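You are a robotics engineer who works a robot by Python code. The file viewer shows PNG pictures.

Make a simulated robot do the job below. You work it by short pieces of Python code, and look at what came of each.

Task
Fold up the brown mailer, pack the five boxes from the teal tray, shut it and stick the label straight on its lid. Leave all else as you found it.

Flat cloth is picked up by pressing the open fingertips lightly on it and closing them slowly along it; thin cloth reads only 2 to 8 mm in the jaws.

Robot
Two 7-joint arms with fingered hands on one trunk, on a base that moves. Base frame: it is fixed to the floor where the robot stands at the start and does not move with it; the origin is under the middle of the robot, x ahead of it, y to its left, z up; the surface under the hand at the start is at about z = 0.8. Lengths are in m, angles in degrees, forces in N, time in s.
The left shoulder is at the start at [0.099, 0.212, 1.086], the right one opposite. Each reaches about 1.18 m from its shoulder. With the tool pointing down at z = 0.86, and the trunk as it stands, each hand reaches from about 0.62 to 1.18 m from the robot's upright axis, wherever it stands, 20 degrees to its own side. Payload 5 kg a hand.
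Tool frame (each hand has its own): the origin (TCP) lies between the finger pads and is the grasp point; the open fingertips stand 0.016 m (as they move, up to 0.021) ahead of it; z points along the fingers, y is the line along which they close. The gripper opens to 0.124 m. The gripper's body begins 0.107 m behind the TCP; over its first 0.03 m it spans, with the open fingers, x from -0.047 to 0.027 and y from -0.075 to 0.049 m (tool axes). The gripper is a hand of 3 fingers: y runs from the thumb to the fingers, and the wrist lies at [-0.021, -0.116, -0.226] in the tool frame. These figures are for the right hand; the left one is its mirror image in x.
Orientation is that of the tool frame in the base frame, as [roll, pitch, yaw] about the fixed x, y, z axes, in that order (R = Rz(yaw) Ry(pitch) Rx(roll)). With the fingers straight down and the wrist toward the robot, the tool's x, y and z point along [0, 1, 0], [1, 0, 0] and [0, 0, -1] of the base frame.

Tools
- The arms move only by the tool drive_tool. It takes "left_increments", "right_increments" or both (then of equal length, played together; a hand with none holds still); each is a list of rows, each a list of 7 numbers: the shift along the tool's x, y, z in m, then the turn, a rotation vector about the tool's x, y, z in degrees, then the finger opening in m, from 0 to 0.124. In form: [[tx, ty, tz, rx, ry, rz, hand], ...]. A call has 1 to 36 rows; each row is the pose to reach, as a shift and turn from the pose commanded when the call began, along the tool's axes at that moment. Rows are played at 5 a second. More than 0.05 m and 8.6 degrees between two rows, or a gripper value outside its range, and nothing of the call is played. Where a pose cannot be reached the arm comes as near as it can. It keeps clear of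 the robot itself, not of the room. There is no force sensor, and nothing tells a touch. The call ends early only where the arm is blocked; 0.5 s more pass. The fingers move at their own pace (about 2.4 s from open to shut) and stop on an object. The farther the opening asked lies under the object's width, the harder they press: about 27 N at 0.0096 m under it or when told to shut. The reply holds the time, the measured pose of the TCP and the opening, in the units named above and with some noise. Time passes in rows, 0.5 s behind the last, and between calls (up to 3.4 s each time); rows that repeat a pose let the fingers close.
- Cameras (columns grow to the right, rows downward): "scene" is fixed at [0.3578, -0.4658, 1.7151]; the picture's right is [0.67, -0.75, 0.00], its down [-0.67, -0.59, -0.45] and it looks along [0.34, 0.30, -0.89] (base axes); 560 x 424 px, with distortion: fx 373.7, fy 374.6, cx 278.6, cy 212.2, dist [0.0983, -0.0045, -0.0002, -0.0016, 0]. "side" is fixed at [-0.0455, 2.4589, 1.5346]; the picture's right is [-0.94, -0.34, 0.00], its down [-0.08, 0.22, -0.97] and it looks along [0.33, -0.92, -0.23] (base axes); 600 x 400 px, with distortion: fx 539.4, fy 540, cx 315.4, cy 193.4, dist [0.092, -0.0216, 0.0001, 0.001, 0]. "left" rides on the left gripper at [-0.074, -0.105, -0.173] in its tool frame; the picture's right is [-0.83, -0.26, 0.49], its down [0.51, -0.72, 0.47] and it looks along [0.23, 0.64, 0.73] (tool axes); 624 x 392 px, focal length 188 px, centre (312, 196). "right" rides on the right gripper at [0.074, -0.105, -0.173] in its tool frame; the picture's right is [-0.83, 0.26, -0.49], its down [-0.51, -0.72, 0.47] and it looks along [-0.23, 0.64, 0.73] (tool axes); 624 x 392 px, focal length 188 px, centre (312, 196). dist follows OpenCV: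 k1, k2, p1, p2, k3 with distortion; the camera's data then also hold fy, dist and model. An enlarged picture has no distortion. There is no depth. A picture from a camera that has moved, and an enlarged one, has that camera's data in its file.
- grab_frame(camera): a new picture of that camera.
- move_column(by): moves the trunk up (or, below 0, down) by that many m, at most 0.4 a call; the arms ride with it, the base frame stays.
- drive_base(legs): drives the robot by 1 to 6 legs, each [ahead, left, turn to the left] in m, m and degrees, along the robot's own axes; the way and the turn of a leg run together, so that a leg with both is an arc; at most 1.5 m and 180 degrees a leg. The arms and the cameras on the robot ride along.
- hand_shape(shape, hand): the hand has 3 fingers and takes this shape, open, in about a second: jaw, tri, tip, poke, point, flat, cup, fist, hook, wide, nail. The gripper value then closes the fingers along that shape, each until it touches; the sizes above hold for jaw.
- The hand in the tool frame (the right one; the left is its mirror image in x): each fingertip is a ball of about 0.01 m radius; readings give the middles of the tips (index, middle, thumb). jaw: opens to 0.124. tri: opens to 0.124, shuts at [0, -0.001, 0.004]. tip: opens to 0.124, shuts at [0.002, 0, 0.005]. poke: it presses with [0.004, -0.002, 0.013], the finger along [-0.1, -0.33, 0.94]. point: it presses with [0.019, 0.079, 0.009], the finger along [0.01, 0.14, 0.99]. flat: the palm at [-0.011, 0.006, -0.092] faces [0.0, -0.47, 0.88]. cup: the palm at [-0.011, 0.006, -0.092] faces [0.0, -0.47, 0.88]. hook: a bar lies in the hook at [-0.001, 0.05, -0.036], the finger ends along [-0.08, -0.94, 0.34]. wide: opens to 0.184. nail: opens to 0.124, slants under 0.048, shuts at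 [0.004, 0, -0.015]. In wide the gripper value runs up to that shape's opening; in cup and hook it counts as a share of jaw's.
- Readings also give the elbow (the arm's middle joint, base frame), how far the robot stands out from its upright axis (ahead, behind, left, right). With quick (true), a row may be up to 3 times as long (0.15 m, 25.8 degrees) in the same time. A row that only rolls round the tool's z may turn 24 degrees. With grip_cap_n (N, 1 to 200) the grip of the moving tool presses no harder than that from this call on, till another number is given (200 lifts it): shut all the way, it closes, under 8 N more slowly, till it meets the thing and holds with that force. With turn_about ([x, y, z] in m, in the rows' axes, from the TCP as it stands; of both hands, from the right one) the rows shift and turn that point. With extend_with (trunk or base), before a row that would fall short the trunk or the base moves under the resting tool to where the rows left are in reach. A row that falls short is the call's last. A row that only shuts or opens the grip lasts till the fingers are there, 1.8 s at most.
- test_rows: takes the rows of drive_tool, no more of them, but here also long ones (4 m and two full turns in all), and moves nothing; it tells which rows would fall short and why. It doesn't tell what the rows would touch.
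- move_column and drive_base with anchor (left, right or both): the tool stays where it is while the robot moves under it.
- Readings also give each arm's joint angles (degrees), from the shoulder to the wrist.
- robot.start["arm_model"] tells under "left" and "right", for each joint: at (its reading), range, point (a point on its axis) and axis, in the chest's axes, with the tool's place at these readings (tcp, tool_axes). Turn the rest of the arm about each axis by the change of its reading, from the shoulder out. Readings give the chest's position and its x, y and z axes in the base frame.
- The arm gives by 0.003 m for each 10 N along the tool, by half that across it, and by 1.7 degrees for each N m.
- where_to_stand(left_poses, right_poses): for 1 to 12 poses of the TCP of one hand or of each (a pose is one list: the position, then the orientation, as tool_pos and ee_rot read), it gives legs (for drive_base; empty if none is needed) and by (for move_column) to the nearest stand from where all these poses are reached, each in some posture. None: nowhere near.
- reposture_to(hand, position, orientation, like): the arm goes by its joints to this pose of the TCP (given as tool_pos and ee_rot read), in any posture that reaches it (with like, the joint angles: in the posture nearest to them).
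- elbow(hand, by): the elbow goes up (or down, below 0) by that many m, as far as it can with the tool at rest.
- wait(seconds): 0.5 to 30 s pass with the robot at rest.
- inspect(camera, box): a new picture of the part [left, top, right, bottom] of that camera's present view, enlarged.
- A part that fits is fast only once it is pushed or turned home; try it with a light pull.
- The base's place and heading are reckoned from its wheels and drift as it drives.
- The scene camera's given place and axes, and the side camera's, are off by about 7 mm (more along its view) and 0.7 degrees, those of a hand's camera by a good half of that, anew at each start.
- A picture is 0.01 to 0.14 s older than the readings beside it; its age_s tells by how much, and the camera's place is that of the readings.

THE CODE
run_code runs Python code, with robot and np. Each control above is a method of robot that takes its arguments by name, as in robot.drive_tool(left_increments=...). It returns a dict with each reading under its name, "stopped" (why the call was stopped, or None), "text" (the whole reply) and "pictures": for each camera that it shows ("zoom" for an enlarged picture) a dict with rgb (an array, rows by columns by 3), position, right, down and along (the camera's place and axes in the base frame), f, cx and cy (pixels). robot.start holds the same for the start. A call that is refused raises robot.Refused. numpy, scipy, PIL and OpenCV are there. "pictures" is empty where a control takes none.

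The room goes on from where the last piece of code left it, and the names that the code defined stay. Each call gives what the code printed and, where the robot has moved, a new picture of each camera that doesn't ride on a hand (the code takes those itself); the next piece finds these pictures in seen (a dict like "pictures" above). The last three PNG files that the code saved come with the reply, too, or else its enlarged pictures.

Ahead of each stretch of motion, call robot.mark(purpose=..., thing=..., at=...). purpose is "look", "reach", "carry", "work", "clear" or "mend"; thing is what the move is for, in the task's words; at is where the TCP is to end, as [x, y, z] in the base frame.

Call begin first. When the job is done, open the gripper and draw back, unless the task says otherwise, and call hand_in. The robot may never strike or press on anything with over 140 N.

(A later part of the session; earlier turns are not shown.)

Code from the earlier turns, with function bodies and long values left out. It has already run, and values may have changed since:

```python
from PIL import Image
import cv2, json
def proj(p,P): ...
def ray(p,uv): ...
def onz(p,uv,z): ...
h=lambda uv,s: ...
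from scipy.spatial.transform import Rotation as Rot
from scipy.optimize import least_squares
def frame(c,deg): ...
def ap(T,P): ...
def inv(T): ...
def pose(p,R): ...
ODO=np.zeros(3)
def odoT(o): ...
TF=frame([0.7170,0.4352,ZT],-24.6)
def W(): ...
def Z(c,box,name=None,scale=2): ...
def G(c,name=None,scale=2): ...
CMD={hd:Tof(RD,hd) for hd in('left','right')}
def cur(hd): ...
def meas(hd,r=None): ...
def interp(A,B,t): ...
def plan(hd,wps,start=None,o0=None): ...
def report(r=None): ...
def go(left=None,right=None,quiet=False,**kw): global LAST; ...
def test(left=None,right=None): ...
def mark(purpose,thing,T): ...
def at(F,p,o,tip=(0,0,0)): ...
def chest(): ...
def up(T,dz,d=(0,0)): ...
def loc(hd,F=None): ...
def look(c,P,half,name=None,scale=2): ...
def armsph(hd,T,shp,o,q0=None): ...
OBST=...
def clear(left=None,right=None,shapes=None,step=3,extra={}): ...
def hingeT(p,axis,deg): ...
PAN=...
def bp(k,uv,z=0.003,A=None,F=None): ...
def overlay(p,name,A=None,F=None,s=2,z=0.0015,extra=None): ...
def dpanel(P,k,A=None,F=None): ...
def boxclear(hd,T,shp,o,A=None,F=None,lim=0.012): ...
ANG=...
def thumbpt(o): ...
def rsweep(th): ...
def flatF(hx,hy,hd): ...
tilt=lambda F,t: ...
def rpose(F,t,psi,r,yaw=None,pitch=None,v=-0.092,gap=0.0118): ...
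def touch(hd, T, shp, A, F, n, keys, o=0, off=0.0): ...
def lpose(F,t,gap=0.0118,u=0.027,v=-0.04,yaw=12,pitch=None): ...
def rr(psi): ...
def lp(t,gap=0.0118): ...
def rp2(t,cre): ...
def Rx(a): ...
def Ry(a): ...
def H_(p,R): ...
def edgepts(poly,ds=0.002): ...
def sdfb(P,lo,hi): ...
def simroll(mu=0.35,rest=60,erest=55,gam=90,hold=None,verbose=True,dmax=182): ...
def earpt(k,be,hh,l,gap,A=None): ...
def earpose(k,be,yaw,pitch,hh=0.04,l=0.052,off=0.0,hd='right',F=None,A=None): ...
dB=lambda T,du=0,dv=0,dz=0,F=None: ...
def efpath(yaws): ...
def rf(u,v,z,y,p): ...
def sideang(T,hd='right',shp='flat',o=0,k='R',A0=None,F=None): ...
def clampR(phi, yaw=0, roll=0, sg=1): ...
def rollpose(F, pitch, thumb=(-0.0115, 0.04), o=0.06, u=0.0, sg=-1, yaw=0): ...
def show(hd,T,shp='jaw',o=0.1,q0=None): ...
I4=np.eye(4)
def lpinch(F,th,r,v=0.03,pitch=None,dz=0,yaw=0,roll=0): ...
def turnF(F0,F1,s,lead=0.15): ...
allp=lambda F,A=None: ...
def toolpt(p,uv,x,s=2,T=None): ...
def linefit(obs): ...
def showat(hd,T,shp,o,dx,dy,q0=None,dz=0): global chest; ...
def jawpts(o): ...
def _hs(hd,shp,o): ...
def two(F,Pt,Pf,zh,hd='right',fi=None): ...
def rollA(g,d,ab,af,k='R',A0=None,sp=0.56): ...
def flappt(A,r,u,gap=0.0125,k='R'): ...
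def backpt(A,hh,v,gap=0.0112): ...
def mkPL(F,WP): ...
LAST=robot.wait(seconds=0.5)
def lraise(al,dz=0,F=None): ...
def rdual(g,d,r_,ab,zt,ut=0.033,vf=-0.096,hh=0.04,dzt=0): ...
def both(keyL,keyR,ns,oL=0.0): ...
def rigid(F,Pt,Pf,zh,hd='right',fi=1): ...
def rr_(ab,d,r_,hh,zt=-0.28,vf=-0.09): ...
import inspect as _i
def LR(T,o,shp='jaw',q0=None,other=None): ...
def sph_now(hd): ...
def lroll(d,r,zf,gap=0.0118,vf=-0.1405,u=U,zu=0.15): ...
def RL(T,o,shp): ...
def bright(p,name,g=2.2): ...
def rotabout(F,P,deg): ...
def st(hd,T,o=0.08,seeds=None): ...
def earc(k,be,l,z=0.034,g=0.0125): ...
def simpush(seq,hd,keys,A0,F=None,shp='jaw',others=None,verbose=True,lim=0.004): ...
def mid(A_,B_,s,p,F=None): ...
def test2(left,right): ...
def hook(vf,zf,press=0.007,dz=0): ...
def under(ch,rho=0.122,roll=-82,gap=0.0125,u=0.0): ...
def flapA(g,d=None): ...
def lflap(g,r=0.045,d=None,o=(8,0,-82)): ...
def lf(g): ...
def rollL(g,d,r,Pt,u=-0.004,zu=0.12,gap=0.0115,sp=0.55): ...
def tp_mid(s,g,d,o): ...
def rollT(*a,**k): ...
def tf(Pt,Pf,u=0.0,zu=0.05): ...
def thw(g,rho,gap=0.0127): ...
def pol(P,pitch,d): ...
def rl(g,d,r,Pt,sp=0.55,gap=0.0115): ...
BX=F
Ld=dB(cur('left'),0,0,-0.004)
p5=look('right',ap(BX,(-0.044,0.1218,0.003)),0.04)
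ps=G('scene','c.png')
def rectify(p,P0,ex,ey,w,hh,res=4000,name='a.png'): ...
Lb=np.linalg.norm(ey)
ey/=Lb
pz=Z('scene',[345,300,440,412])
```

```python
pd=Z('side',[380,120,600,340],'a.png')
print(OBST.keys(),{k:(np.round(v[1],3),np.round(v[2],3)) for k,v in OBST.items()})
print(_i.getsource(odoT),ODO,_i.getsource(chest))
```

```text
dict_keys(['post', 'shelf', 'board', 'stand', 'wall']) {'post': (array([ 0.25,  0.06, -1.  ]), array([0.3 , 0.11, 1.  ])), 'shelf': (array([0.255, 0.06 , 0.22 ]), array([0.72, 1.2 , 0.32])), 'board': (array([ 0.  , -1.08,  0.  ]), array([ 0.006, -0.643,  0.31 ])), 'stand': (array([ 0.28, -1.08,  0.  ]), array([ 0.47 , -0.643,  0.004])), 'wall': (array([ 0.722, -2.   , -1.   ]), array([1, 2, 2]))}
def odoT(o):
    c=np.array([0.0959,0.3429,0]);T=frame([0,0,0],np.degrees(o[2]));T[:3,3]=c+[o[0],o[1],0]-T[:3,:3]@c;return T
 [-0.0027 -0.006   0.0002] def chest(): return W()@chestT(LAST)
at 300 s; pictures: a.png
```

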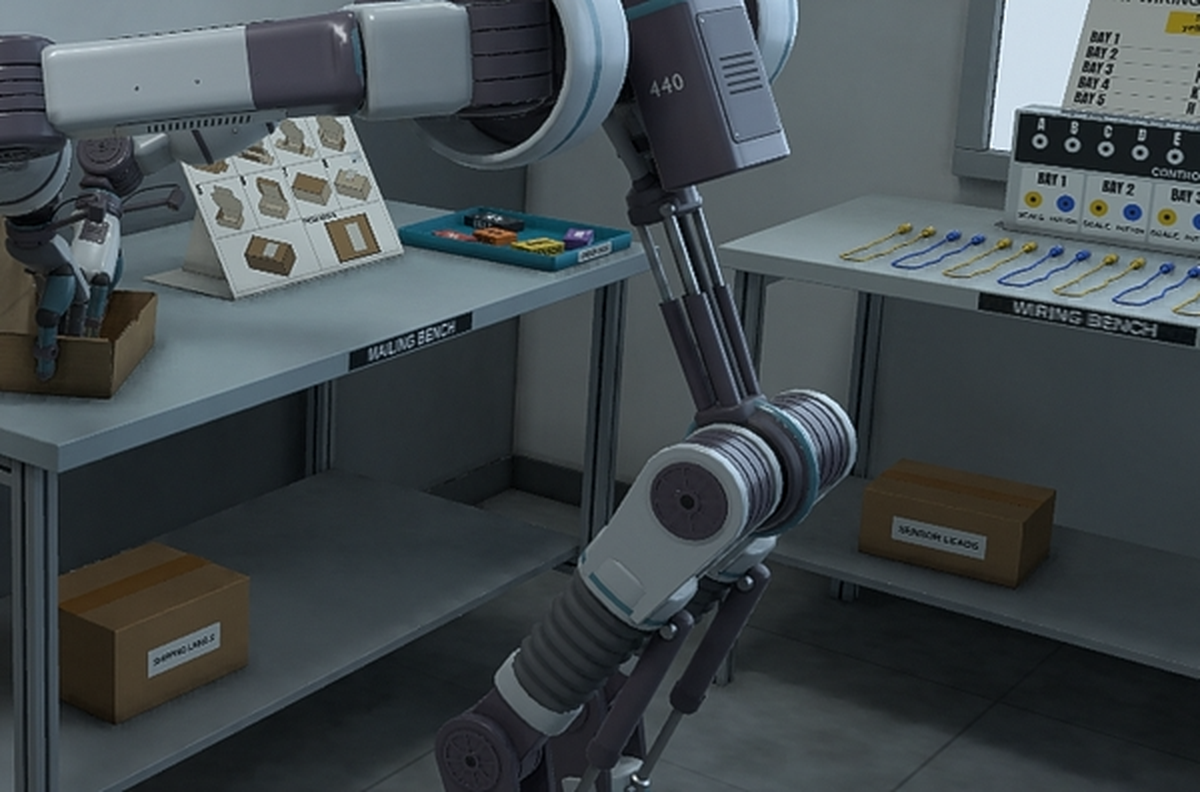

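```python
print('bench corner',onz(pd,h([(721,248),(1195,325),(868,197)],2),0.0).round(3))
print('leg feet',onz(pd,h([(728,683),(843,600)],2),-0.8).round(3),'room corner',onz(pd,h([(513,488)],2),-0.8).round(3))
print('panel',onz(pd,h([(1005,227),(1195,252)],2),0.0).round(3))
print('tray',onz(pd,h([(402,229),(556,262),(632,232),(490,207)],2),0.03).round(3))
print(LAST['stands out'],ap(W(),(*LAST['robot x, y, heading'][:2],0)),chest()[:3,3])
```

```text
bench corner [[-0.077 -1.473  0.   ]
 [-0.785 -1.485  0.   ]
 [-0.075 -2.053  0.   ]]
leg feet [[-0.11  -1.559 -0.8  ]
 [-0.098 -2.058 -0.8  ]] room corner [[ 0.71  -2.158 -0.8  ]]
panel [[-0.354 -1.962  0.   ]
 [-0.648 -1.98   0.   ]]
tray [[ 0.311 -1.116  0.03 ]
 [ 0.002 -1.086  0.03 ]
 [ 0.024 -1.359  0.03 ]
 [ 0.304 -1.368  0.03 ]]
[0.879, 0.26, 0.643, 0.411] [-0.5263 -0.3491 -0.7998] [-0.485  -0.3515  0.4945]
at 300 s; pictures: none, as the robot has not moved
```

```python
OBST['wbench']=(np.eye(4),np.array([-1.3,-2.06,-0.04]),np.array([-0.07,-1.47,0.02]))
BX=dB(BX,0,-0.002,0);ANG.update({'sideL':90,'spineL':90,'innerL':90,'efL':90,'ebL':90,'front':85,'back':85})
BXt=frame((0.128,-0.30,0),0)
Lg=dB(meas('left'),0,0,0.002);Lg[:3,:3]=cur('left')[:3,:3];rel=inv(BX)@Lg
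R0_=cur('right');Ra=dB(R0_,-0.004,0.005,0.10)
Rh=at(I4,(0.085,-0.70,0.19),(25,0,0));Rb=interp(Ra,Rh,0.3);Rb[:3,3]=(0.16,-0.42,0.165)
sR=plan('right',[(Ra,0.03,0.022),(Rb,0.05,0.032,8),(Rh,0.085,0.034,8)])
sL=plan('left',[(Lg,0.0,0.003)]);sL+=[sL[-1]]*(9-len(sL));sL+=plan('left',[(interp(BX,BXt,s)@rel,0.0,0.012,3) for s in(0.33,0.66,1)],start=Lg)
print(len(sL),len(sR));clear(left=sL,right=sR);test2(sL,sR)
out=[]
for i,(T,o) in enumerate(sL):
    F=T@inv(rel);TR_,oR=sR[min(i,len(sR)-1)];Pr,Rr,nh,q,e=armsph('right',TR_,'jaw',oR)
    if i>2: out.append(round(float(min((dpanel(Pr,k,None,F)-Rr).min() for k in PAN)),3))
print(out)
```

```text
21 20
clear: {('left', 'table(hand)'): (0.009, 0), ('right', 'table(hand)'): (0.007, 0), 'LR': (0.037, 3)} ik err 0.0141 {'left': [88, 46, -81, 100, -98, 74, 135], 'right': [39, 29, 11, 123, -132, 103, 170]}
right hand would fall short: row 17, 18, 19, 20, 21 (row 17: joint 3, 7 at its end (1 is at the shoulder); short by 0.031 m and 8.0 degrees; another posture of the arm reaches the last pose; with extend_with the robot looks for a place from which the rows are in reach)
[0.025, 0.037, 0.037, 0.039, 0.048, 0.061, 0.073, 0.078, 0.085, 0.096, 0.112, 0.133, 0.158, 0.169, 0.179, 0.194, 0.195, 0.188]
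at 300 s; pictures: scene, side
```

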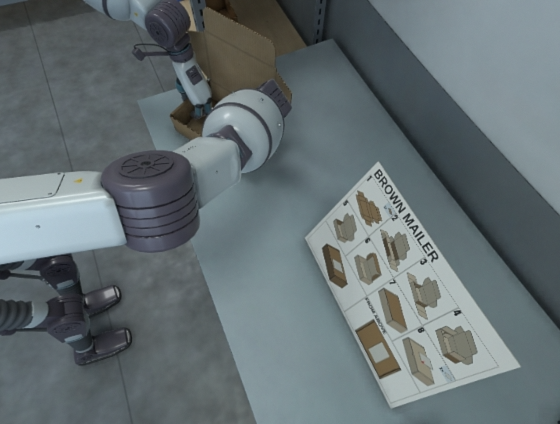

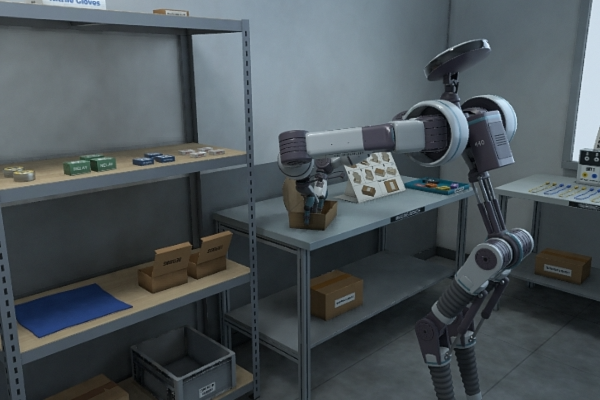

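```python
nat=np.array([45,30,-25,115,70,-70,-40.]);flp=np.array(LAST['right_joint angles'],float)
for nm,p,o in [('hover90',(0.15,-0.72,0.19),(90,0,0)),('tray90 nearR',(0.07,-0.82,0.02),(90,0,0)),('tray90 farL',(0.26,-0.66,0.02),(90,0,0)),('tray90 nearL',(0.07,-0.66,0.02),(90,0,0)),('tray0 near',(0.07,-0.75,0.02),(0,0,0)),('tray0 far',(0.26,-0.75,0.02),(0,0,0)),
   ('box90',(0.12,-0.30,0.02),(90,0,0)),('box0',(0.12,-0.30,0.02),(0,0,0)),('label',(0.52,-0.72,0.06),(0,30,0)),('label',(0.5,-0.72,0.06),(0,70,0))]:
    T=at(I4,p,o);print(nm,show('right',T,'jaw',0.08,nat)[:45],'|',show('right',T,'jaw',0.08,flp)[:45])
```

```text
hover90 [68, 56, -33, 91, 101, -92, -65] e0.000 {} | [118, 66, -106, 91, -51, 66, 103] e0.000 {}
tray90 nearR [42, 60, -21, 88, 99, -85, -83] e0.000 {} | [102, 73, -107, 88, -50, 59, 85] e0.000 {}
tray90 farL [70, 37, -38, 65, 87, -86, -79] e0.000 {'boar | [103, 46, -105, 65, -46, 60, 91] e0.000 {'boa
tray90 nearL [45, 53, -28, 101, 90, -80, -66] e0.000 {} | [106, 66, -111, 101, -58, 47, 103] e0.000 {}
tray0 near [18, 43, 1, 119, 34, -72, 20] e0.000 {} | [112, 78, -122, 119, 31, -42, 72] e0.000 {}
tray0 far [46, 36, -12, 92, 32, -71, 12] e0.000 {'board | [110, 60, -116, 92, 51, -35, 59] e0.000 {'boa
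box90 [62, 23, -49, 96, 69, -77, -40] e0.000 {} | [119, 24, -130, 96, -49, 21, 127] e0.000 {}
box0 [40, 3, -35, 111, -9, -93, 33] e0.000 {} | [108, 23, -116, 111, 36, -72, 107] e0.000 {}
label [64, 16, -4, 56, 24, -32, -11] e0.000 {'board | [98, 39, -102, 56, 1, -17, 98] e0.000 {'board
label [61, -2, 38, 49, 111, -37, -133] e0.000 {'boa | [56, 14, -2, 49, -4, 25, 18] e0.000 {'board':
at 300 s; pictures: none, as the robot has not moved
```

```python
Rh=at(I4,(0.15,-0.74,0.19),(88,0,0));Rb=interp(Ra,Rh,0.3);Rb[:3,3]=(0.16,-0.42,0.165)
sR=plan('right',[(Ra,0.03,0.022),(Rb,0.05,0.03,8),(Rh,0.085,0.034,8)])
clear(left=sL,right=sR)
if test2(sL,sR):
    mark('carry','brown mailer',sL[-1][0])
    go(left=sL,right=sR,grip_cap_n=18)
    BX=meas('left')@inv(rel);BX=frame((BX[0,3],BX[1,3],0),np.degrees(np.arctan2(BX[1,0],BX[0,0])));print(BX[:3,3],LAST['stands out'])
    ps=look('scene',ap(BX,(0,0.0,0.08)),0.3);overlay(ps,'a.png');pd=look('side',ap(BX,(0,0.0,0.08)),0.33);overlay(pd,'c.png');pr=G('right','b.png')
```

```text
clear: {('left', 'table(hand)'): (0.009, 0), ('right', 'table(hand)'): (0.008, 0), 'LR': (0.037, 3)} ik err 0.0001 {'left': [88, 46, -81, 100, -98, 74, 135], 'right': [100, 67, -81, 90, -60, 73, 108]}
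every row is in reach
["left joints allow a turn about the tool's z of: [320.0, -20.0]", "right joints allow a turn about the tool's z of: [50.0, -300.0]"]
left pos [ 0.1242 -0.1766  0.0362] err mm [ 0.7 -0.4 -0.2] rot err [-0.9  0.3  0.6] w 0.0134 jaw q [106, 45, -106, 101, -87, 60, 136] elb [-0.11  0.18  0.44]
   tips [[0.1139, -0.1904, 0.0263], [0.1391, -0.1915, 0.0271], [0.1253, -0.165, 0.037]]
right pos [ 0.1494 -0.7394  0.1887] err mm [-0.6  0.6 -1.3] rot err [ 0.1 -0.1  0.2] w 0.0858 jaw q [130, 65, -123, 90, -44, 62, 99] elb [-0.24 -0.98  0.54]
   tips [[0.1417, -0.6883, 0.1835], [0.1664, -0.6877, 0.1843], [0.1481, -0.792, 0.1846]]
t 305.1 stopped None
[ 0.1298 -0.3009  0.    ] [0.744, 0.26, 0.617, 0.717]
at 305 s; pictures: scene, side, a.png, c.png, b.png
```

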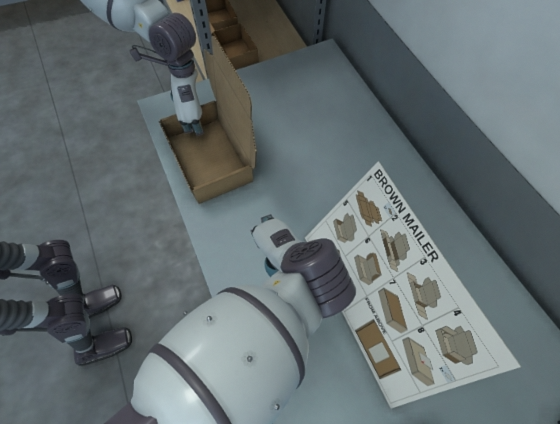

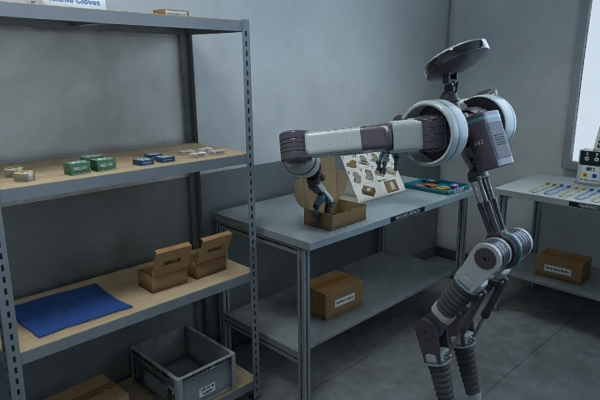

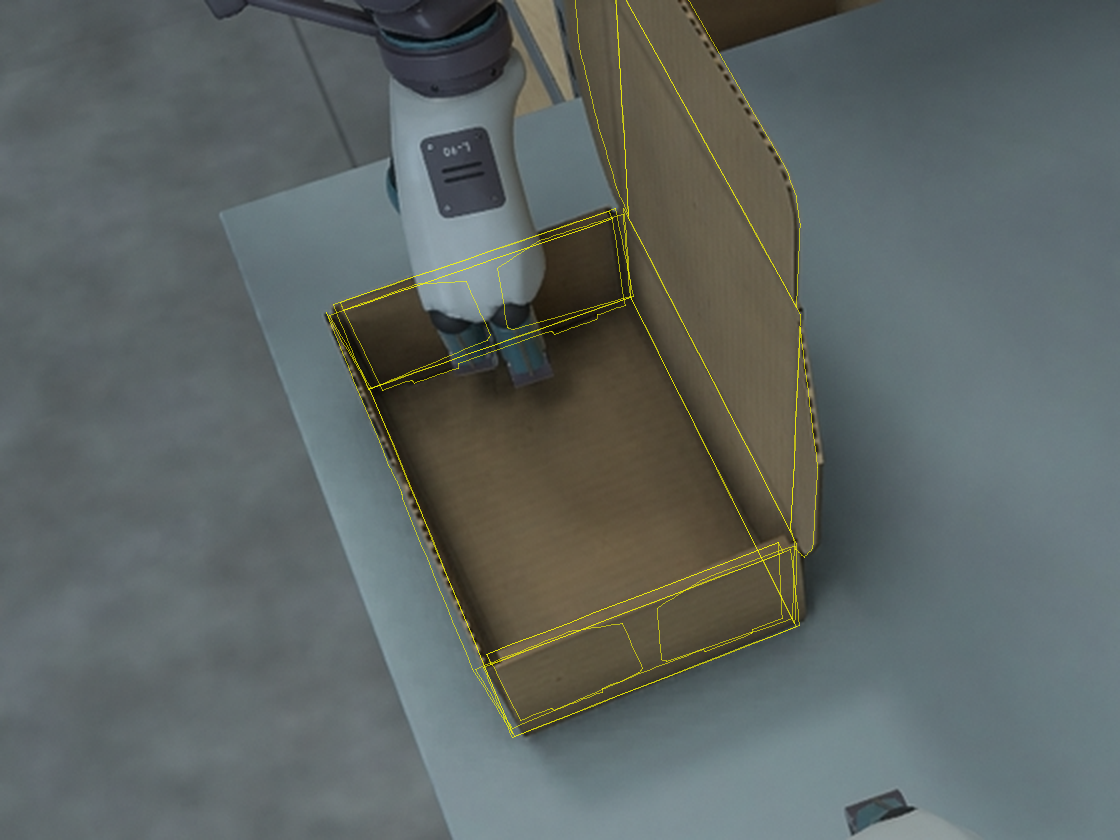

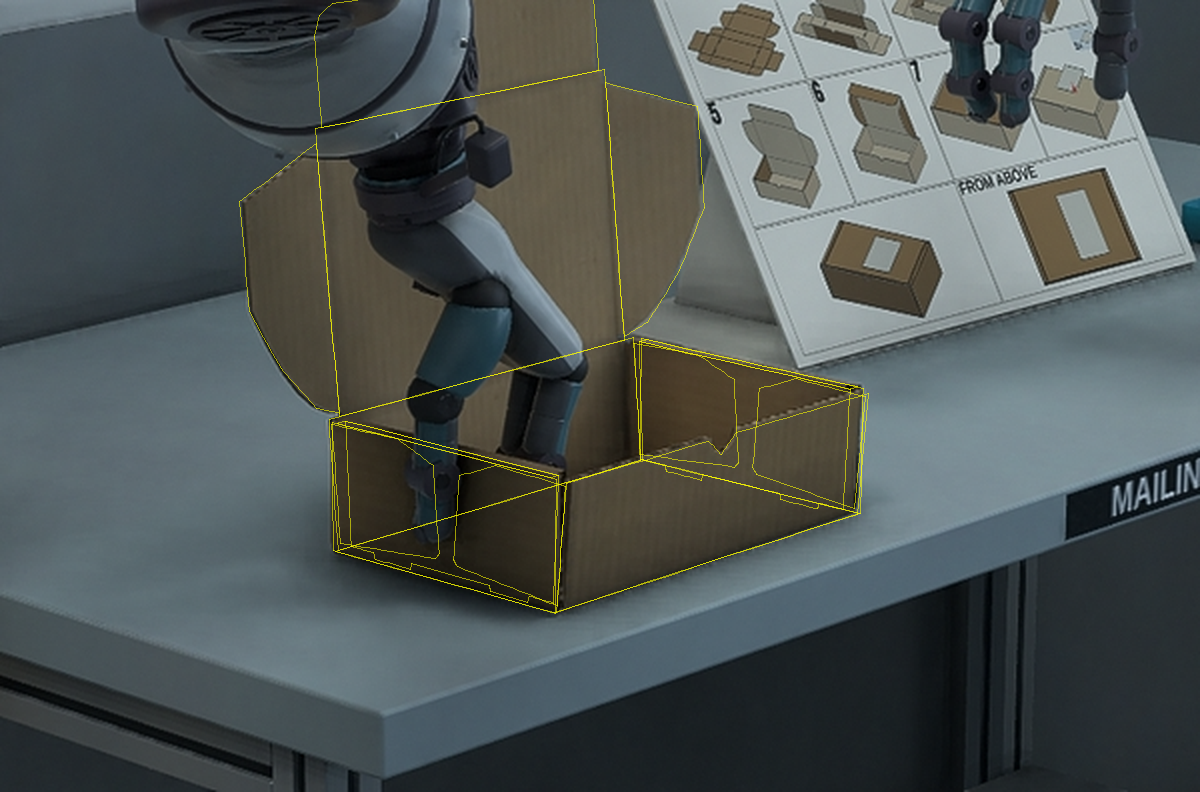

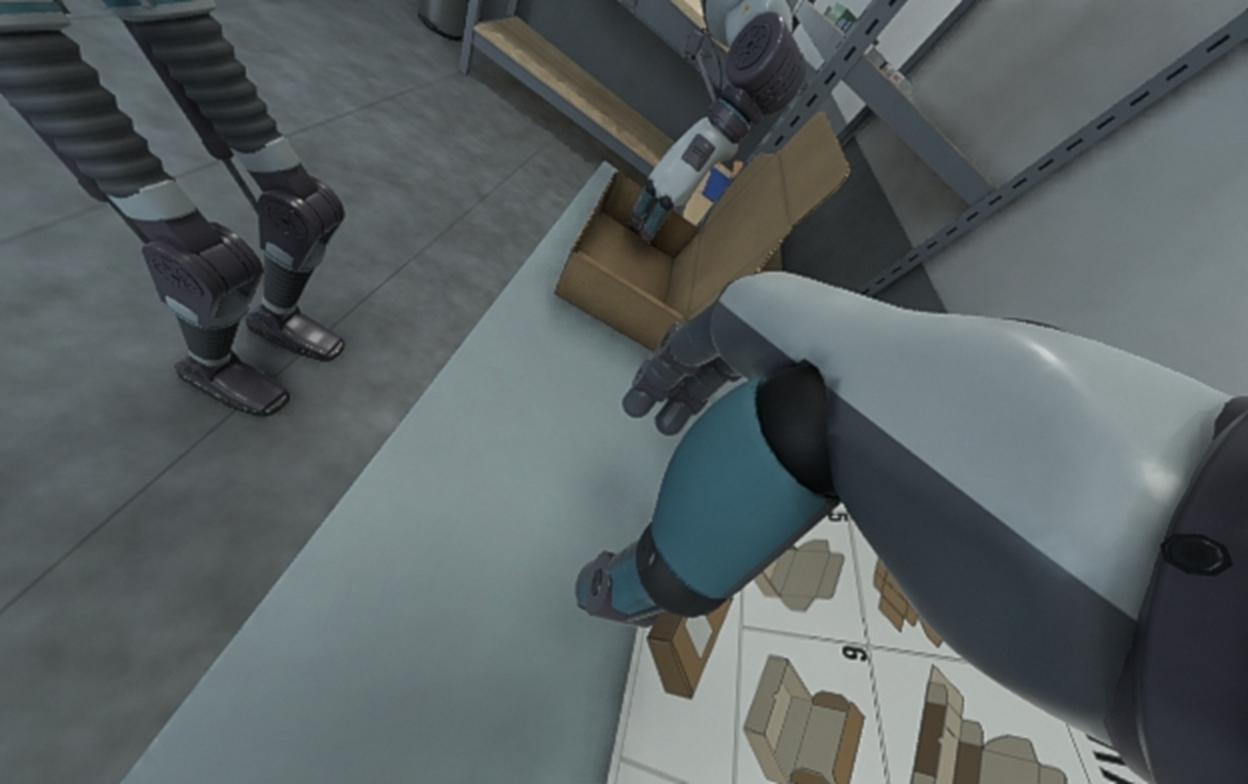

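```python
def baseT(r): x,y,hd=r['robot x, y, heading'];return frame((x,y,0),hd)
B0=baseT(LAST);print((W()@B0).round(4))
Tend=up(cur('left'),0,(0,-0.5));mark('carry','brown mailer',Tend)
r=robot.drive_base(legs=[[0.0,-0.5,0.0]]);print(r['text']);LAST=r
for hd in CMD: CMD[hd]=baseT(r)@inv(B0)@CMD[hd]
report()
BX=meas('left')@inv(rel);BX=frame((BX[0,3],BX[1,3],0),np.degrees(np.arctan2(BX[1,0],BX[0,0])));print(BX[:3,3])
ps=look('scene',ap(BX,(0,0.0,0.08)),0.3);overlay(ps,'a.png');pl=G('left');overlay(pl,'c.png');pr=G('right','b.png')
```

```text
[[ 1.     -0.0002  0.     -0.5263]
 [ 0.0002  1.      0.     -0.3491]
 [ 0.      0.      1.     -0.7998]
 [ 0.      0.      0.      1.    ]]
time_s: 309.8
left_tool_pos: [0.5517, -0.2318, 0.8363]
left_ee_rot: [-158.2, -0.2, -31.8]
left_width: 0.0146
left_shape: jaw
left_fingertips: [[-0.0089, 0.0159, 0.0041], [0.0147, 0.0157, 0.0032], [0.0005, -0.0112, 0.0023]]
left_joint angles: [106.1, 45.4, -105.6, 100.7, -87.7, 59.6, 135.8]
left_elbow: [0.4877, 0.1849, 1.2333]
right_tool_pos: [0.3378, -0.7543, 0.9886]
right_ee_rot: [179.8, 0.1, 153.4]
right_width: 0.0859
right_shape: jaw
right_fingertips: [[0.0093, 0.0509, 0.0053], [-0.0154, 0.0522, 0.0045], [-0.0003, -0.0526, 0.004]]
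right_joint angles: [130.5, 64.9, -123.3, 90.5, -43.8, 62.0, 98.7]
right_elbow: [-0.1164, -0.8152, 1.3375]
trunk travel left (down, up): [-0.477, 0.086]
robot x, y, heading: [-0.1089, -0.1178, -25.0]
stands out: [0.743, 0.26, 0.616, 0.719]
chest position: [-0.0716, -0.1368, 1.2939]
chest axes: [[0.8386, -0.3856, -0.3848], [0.418, 0.9084, 0.0008], [0.3492, -0.1615, 0.923]]
left pos [ 0.1275 -0.6817  0.0365] err mm [-2.9  3.1  0.1] rot err [-0.6  0.1  0.2] w 0.0146 jaw q [106, 45, -106, 101, -88, 60, 136] elb [-0.1  -0.33  0.43]
   tips [[0.117, -0.6937, 0.0268], [0.1404, -0.6968, 0.0277], [0.1294, -0.6706, 0.0385]]
right pos [ 0.1506 -1.2458  0.1888] err mm [-2.3  3.  -1.2] rot err [ 0.2 -0.1  0.4] w 0.0859 jaw q [130, 65, -123, 90, -44, 62, 99] elb [-0.24 -1.49  0.54]
   tips [[0.1431, -1.1946, 0.1837], [0.1678, -1.1942, 0.1845], [0.1491, -1.2984, 0.1846]]
t 309.8 stopped None
[ 0.1315 -0.8059  0.    ]
at 310 s; pictures: scene, side, a.png, c.png, b.png
```

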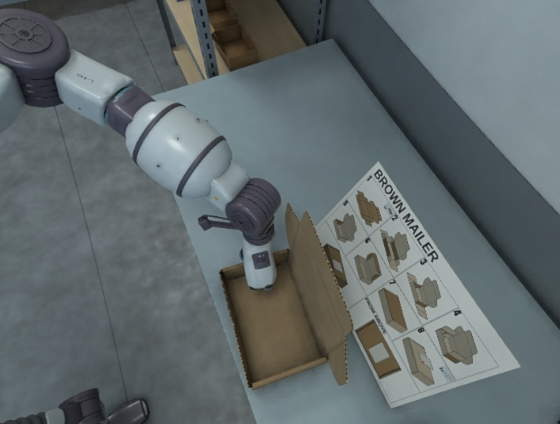

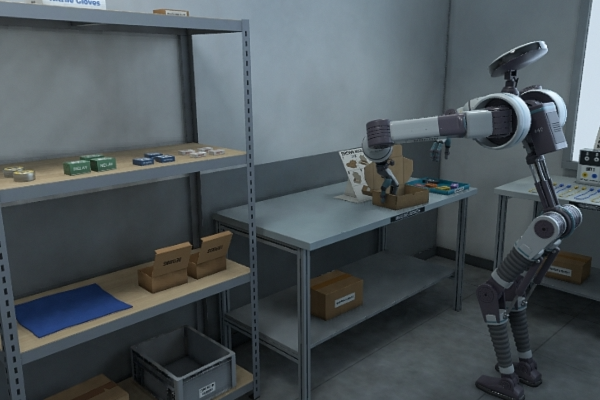

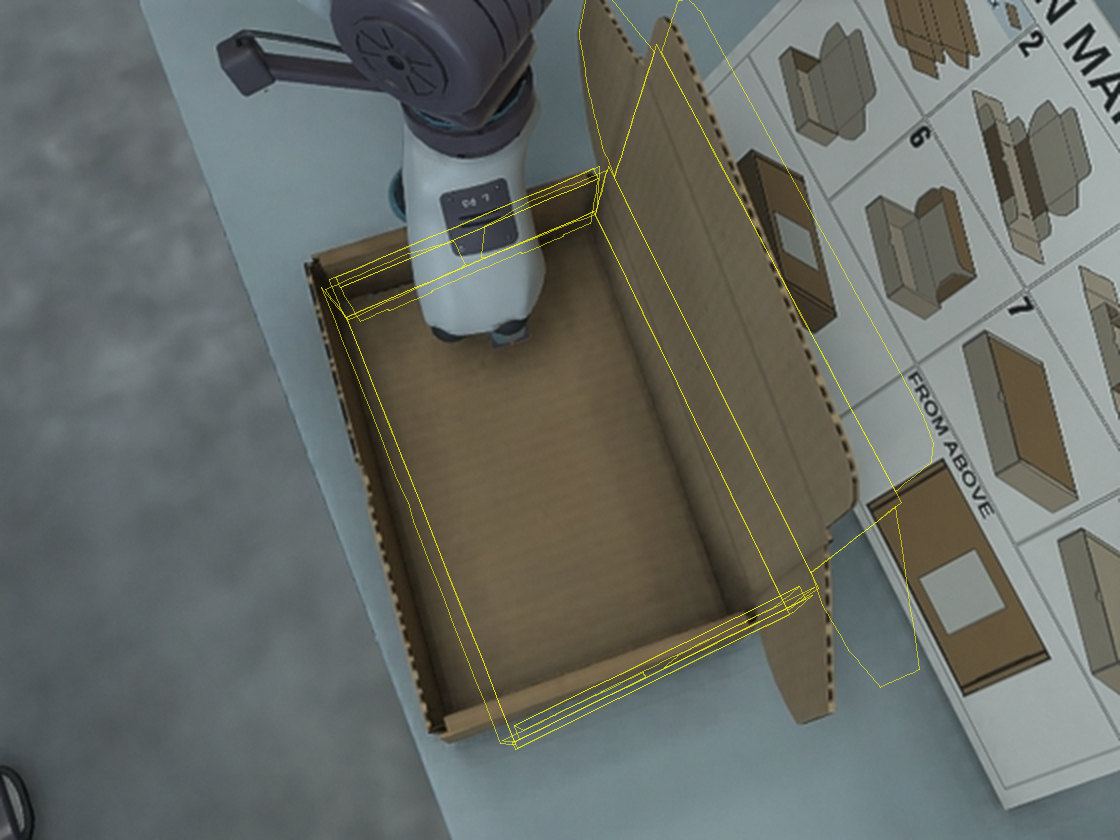

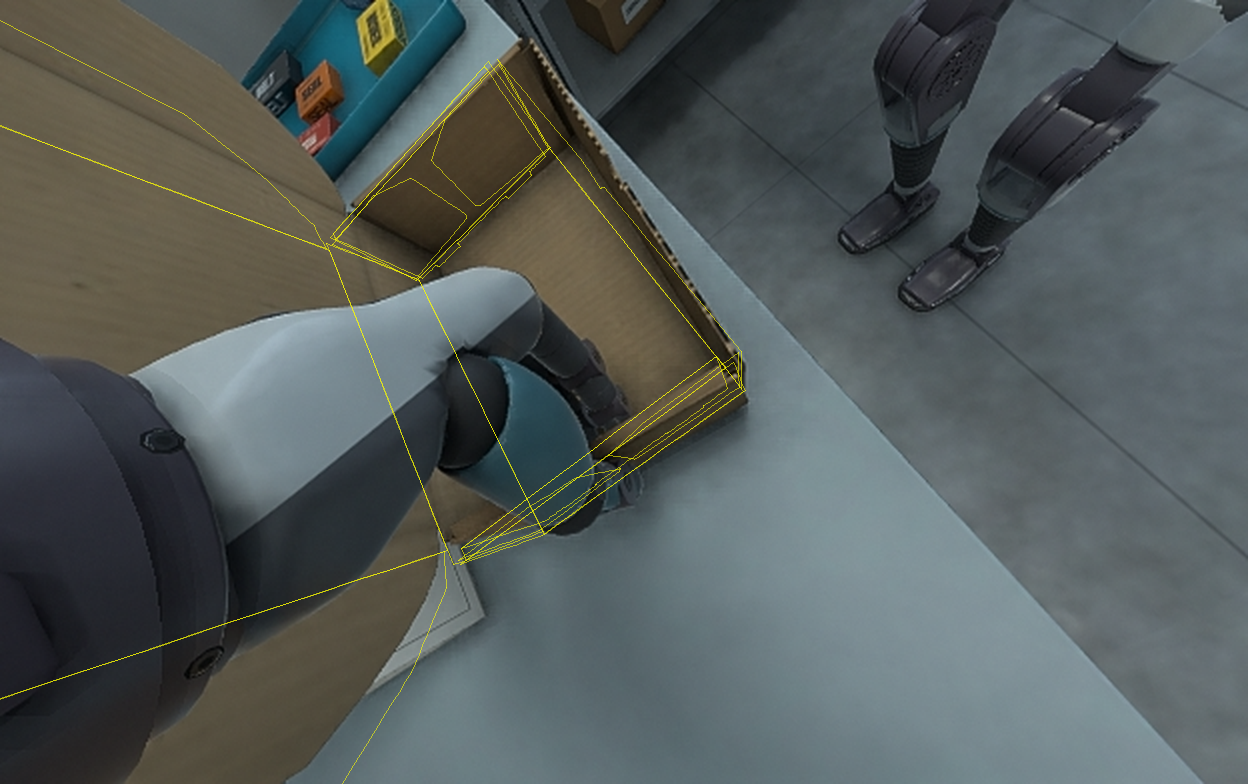

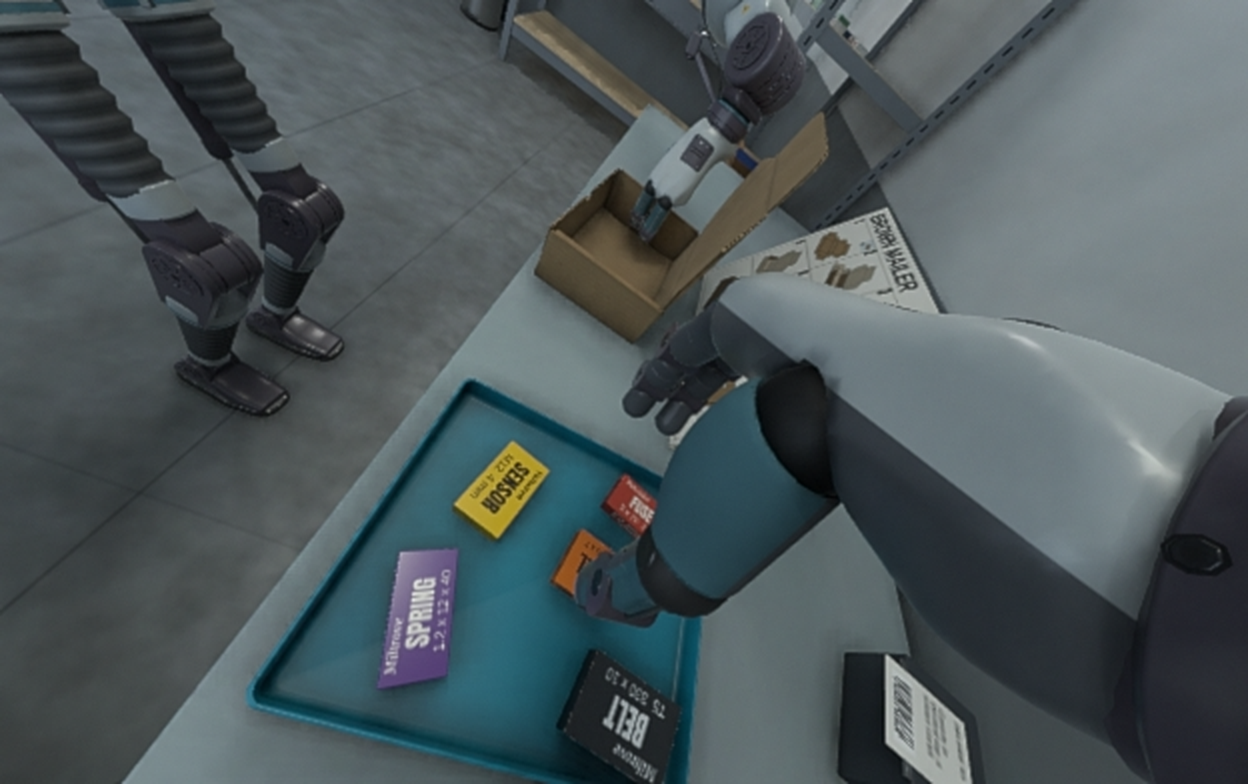

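```python
ps=look('scene',(0.13,-0.80,0.05),0.22,'a.png');pr=Z('right',[250,40,490,190],'b.png');pl=Z('left',[150,10,400,330],'c.png')
```

```text
at 310 s; pictures: a.png, b.png, c.png
```

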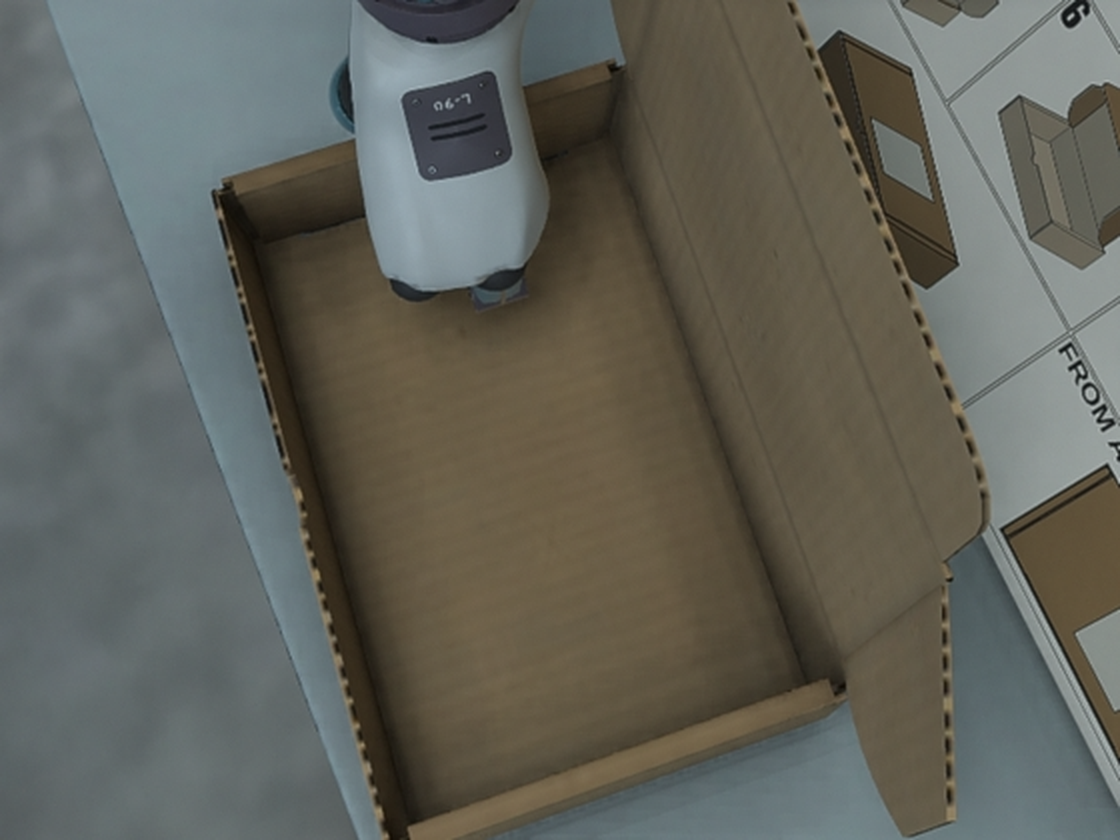

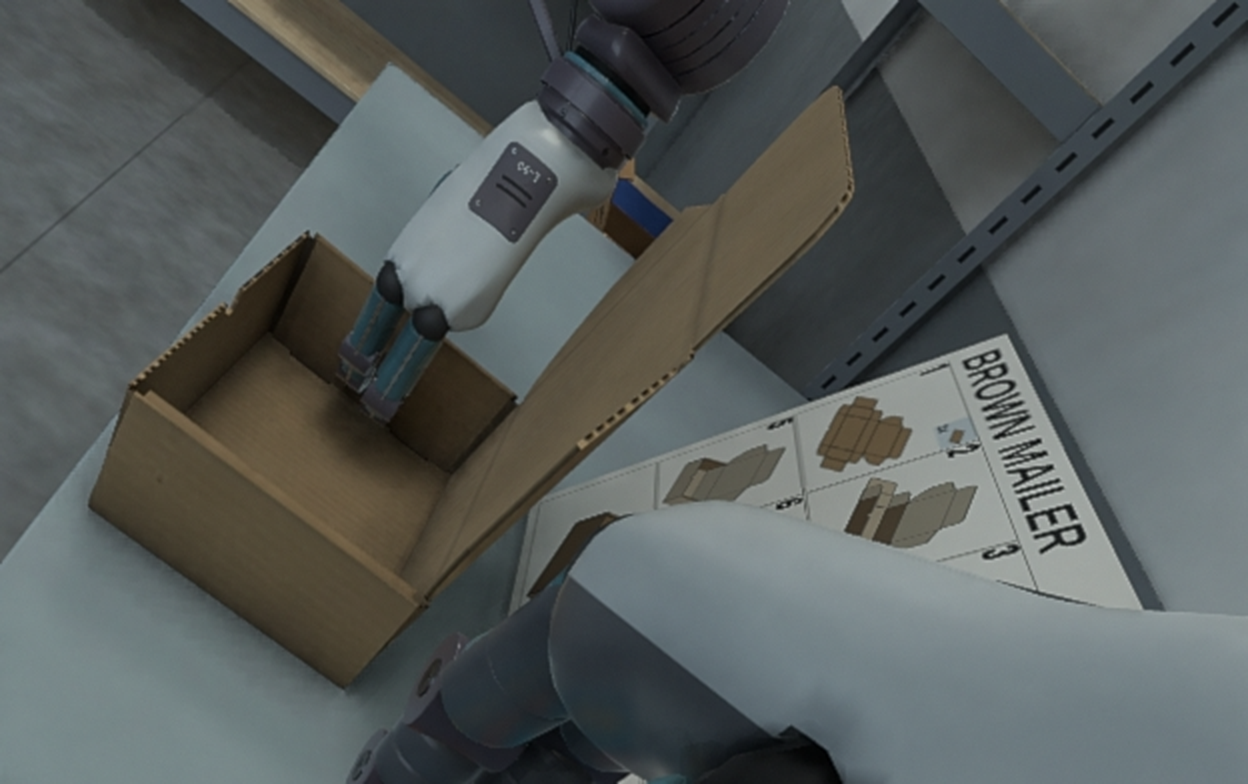

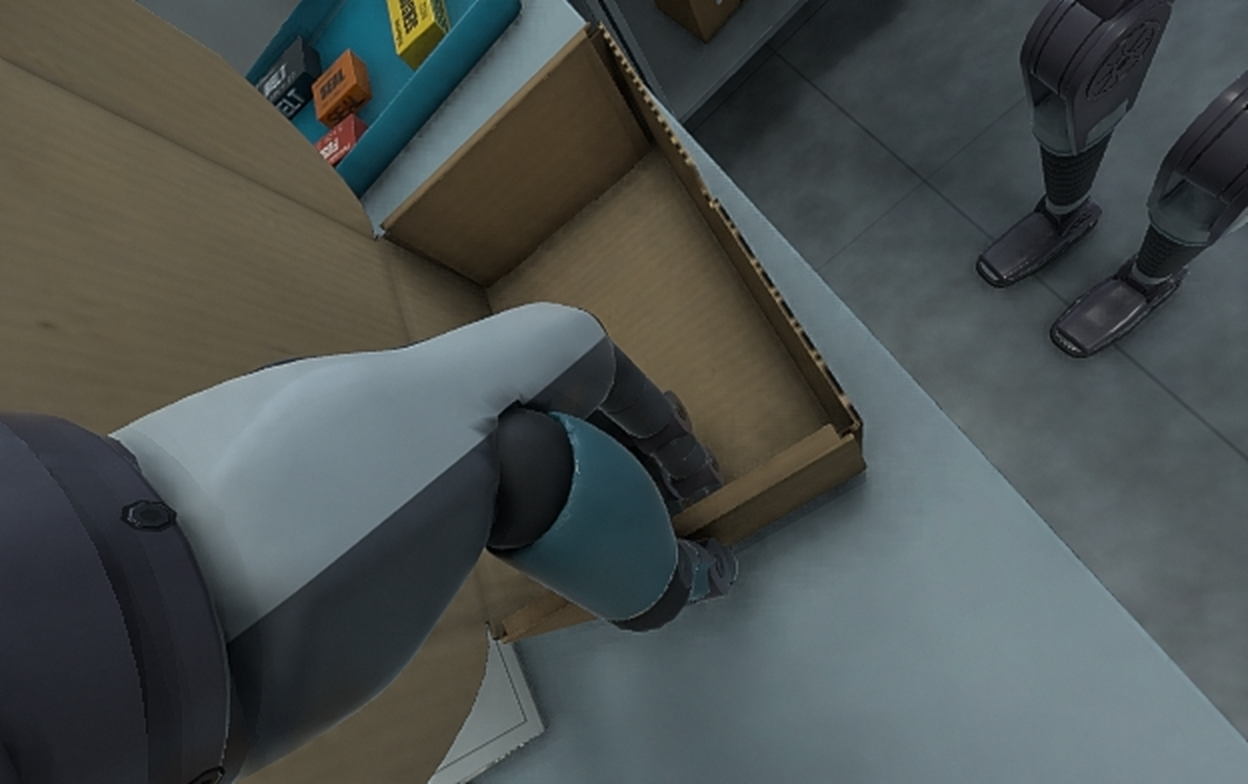

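```python
psf=G('scene')
BL=onz(psf,h([(611,477)],2),0.003)[0];TLc=onz(psf,h([(757,323)],2),0.267)[0];print(BL,TLc)
obs=[('front',(-0.154,0.126,0.0015),ps,(217,193),2),('sideL',(0.083,0.2015,0.0),ps,(613,60),2),('spineL',(-0.079,0.208,0.0),ps,(236,194),2),('spineR',(0.079,-0.208,0.0),ps,(829,679),2),('spineR',(-0.079,-0.208,0.0),ps,(409,827),2),('tuck',(0.315,-0.113,0.0015),ps,(948,572),2),('dustR',(0.285,-0.1805,0.0015),ps,(951,820),2),
('base',(-0.083,-0.1295,0.0),pr,(90,506),2),('base',(0.083,-0.1295,0.0),pr,(344,689),2),('sideR',(-0.083,-0.2015,0.0),pr,(133,392),2),('sideR',(0.083,-0.2015,0.0),pr,(422,604),2),('front',(-0.154,0.126,0.0015),pr,(308,235),2),('dustR',(0.285,-0.1805,0.0015),pr,(582,447),2),
('front',(-0.154,-0.126,0.0015),pl,(601,25),2),('base',(-0.083,0.1295,0.0),pl,(865,469),2),('front',(-0.154,0.126,0.0015),pl,(858,424),2),('spineL',(-0.079,0.208,0.0),pl,(831,423),2)]
stat=[(TLc,pr,(1005,334)),(np.zeros(3),pr,(391,63)),(BL,pl,(543,731))];edge=[(pl,(820,280)),(pl,(1247,730)),(pr,(0,563)),(pr,(300,178))]
def movecam(p,D):
    q=dict(p);q['position']=ap(D,p['position'])
    for k in('right','down','along'): q[k]=D[:3,:3]@p[k]
    return q
ks=('front','back','dustR');c0=(W()@baseT(LAST))[:3,3]
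def mk(x):
    D=hingeT(c0,(0,0,1),np.degrees(x[2]));D[:2,3]+=x[:2];F=BX@pose(x[3:6],Rot.from_rotvec(x[6:9]).as_matrix());A=dict(ANG);A.update({k:ANG[k]+np.degrees(x[9+i]) for i,k in enumerate(ks)});return D,F,A
def res(x):
    D,F,A=mk(x);r=[]
    def pt(P,p,uv):
        p=p if p is ps else movecam(p,D);d=ray(p,h(uv,2))[0];v=P-p['position'];return list((v-d*(v@d))*1000/max(1,np.linalg.norm(v)/0.6))
    for k,q,p,uv,s in obs: r+=pt(bp(k,q[:2],q[2],A,F),p,uv)
    for P,p,uv in stat: r+=pt(P,p,uv)
    for p,uv in edge: r.append(onz(movecam(p,D),h([uv],2),0)[0][0]*1000)
    return np.r_[r,x[5]*500,x[6:8]*100]
s_=least_squares(res,np.zeros(12));D,F,A=mk(s_.x);n=len(obs)+len(stat)
print(s_.x[:3],F[:3,3],Rot.from_matrix(F[:3,:3]).as_euler('xyz',degrees=True),{k:round(A[k],1) for k in ks});print(np.linalg.norm(s_.fun[:3*n].reshape(-1,3),axis=1).round(1),s_.fun[3*n:].round(1))
```

```text
[ 0.2763 -0.646   0.003 ] [ 0.4244 -0.648   0.267 ]
[-0.0067  0.0093  0.0025] [ 0.1134 -0.798  -0.0013] [ 0.2864 -0.3421 -6.2575] {'front': np.float64(86.1), 'back': np.float64(85.4), 'dustR': np.float64(16.5)}
[0.7 0.4 0.4 0.9 1.2 0.8 0.9 1.3 0.8 2.  1.  1.4 0.7 0.7 0.7 0.8 0.6 2.4 1.6 1.5] [ 2.5 -1.7 -0.3  0.5 -0.6  0.5 -0.6]
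at 310 s; pictures: none, as the robot has not moved
```

```python
for hd in CMD: CMD[hd]=inv(W())@up(cur(hd),0,(-0.0025,0.003))
WD=D.copy()
def W(): return WD@inv(TF)@odoT(ODO)
BX=frame((F[0,3],F[1,3],0),-6.26);ANG.update(A)
rel=inv(BX)@cur('left');BXt=frame((0.135,-0.798,0),1.5)
T1=BXt@rel;T2=up(T1,-0.003)
T3=up(T1,0.006,(0,-0.002));T4=at(BXt,(-0.006,0.125,0.125),(-85,-8,0));T5=at(I4,(0.10,-0.60,0.16),(-70,5,0))
sL=plan('left',[(T1,0.0,0.004,1.6),(T2,0.0,0.003)])+plan('left',[(up(T2,0.002),0.02,0.003),(T3,0.045,0.004),(T4,0.055,0.018,5),(T5,0.06,0.022,6)],start=T2,o0=0.008)
print(len(sL));clear(left=sL);test(left=sL)
print([(i,{k:v[0] for k,v in boxclear('left',T,'jaw',o,None,BXt,lim=0.006).items()}) for i,(T,o) in enumerate(sL) if i>9])
```

```text
20
clear: {('left', 'table(hand)'): (0.015, 9)} ik err 0.0 {'left': [88, 69, -75, 112, -76, 50, 142], 'right': [98, 68, -79, 91, -61, 73, 109]}
left_increments 20 every row is in reach
left fingertips at the last pose, as now bent (base frame): [[0.553, -0.172, 0.957], [0.577, -0.174, 0.957], [0.565, -0.146, 0.956]]
[(10, {}), (11, {}), (12, {}), (13, {}), (14, {}), (15, {}), (16, {}), (17, {}), (18, {}), (19, {})]
at 310 s; pictures: scene, side
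```

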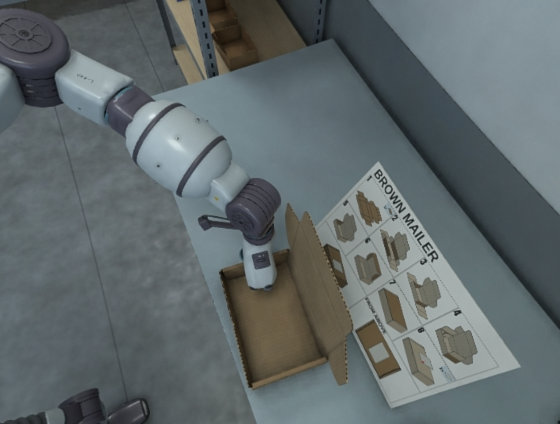

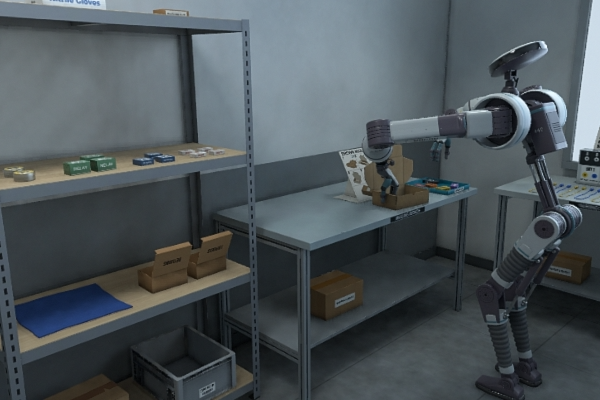

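```python
tR=Z('right',[110,180,370,392],'a.png');tL=Z('left',[115,0,240,95],'b.png');tS=look('side',(0.16,-1.23,0.02),0.2,'c.png')
lR=Z('right',[400,300,520,392]);print(tR['position'],tL['position'],tS['position'])
```

```text
[ 0.0706 -1.3335  0.3539] [ 0.0532 -0.6283  0.2337] [-1.531   1.5206  0.7355]
at 310 s; pictures: a.png, b.png, c.png
```

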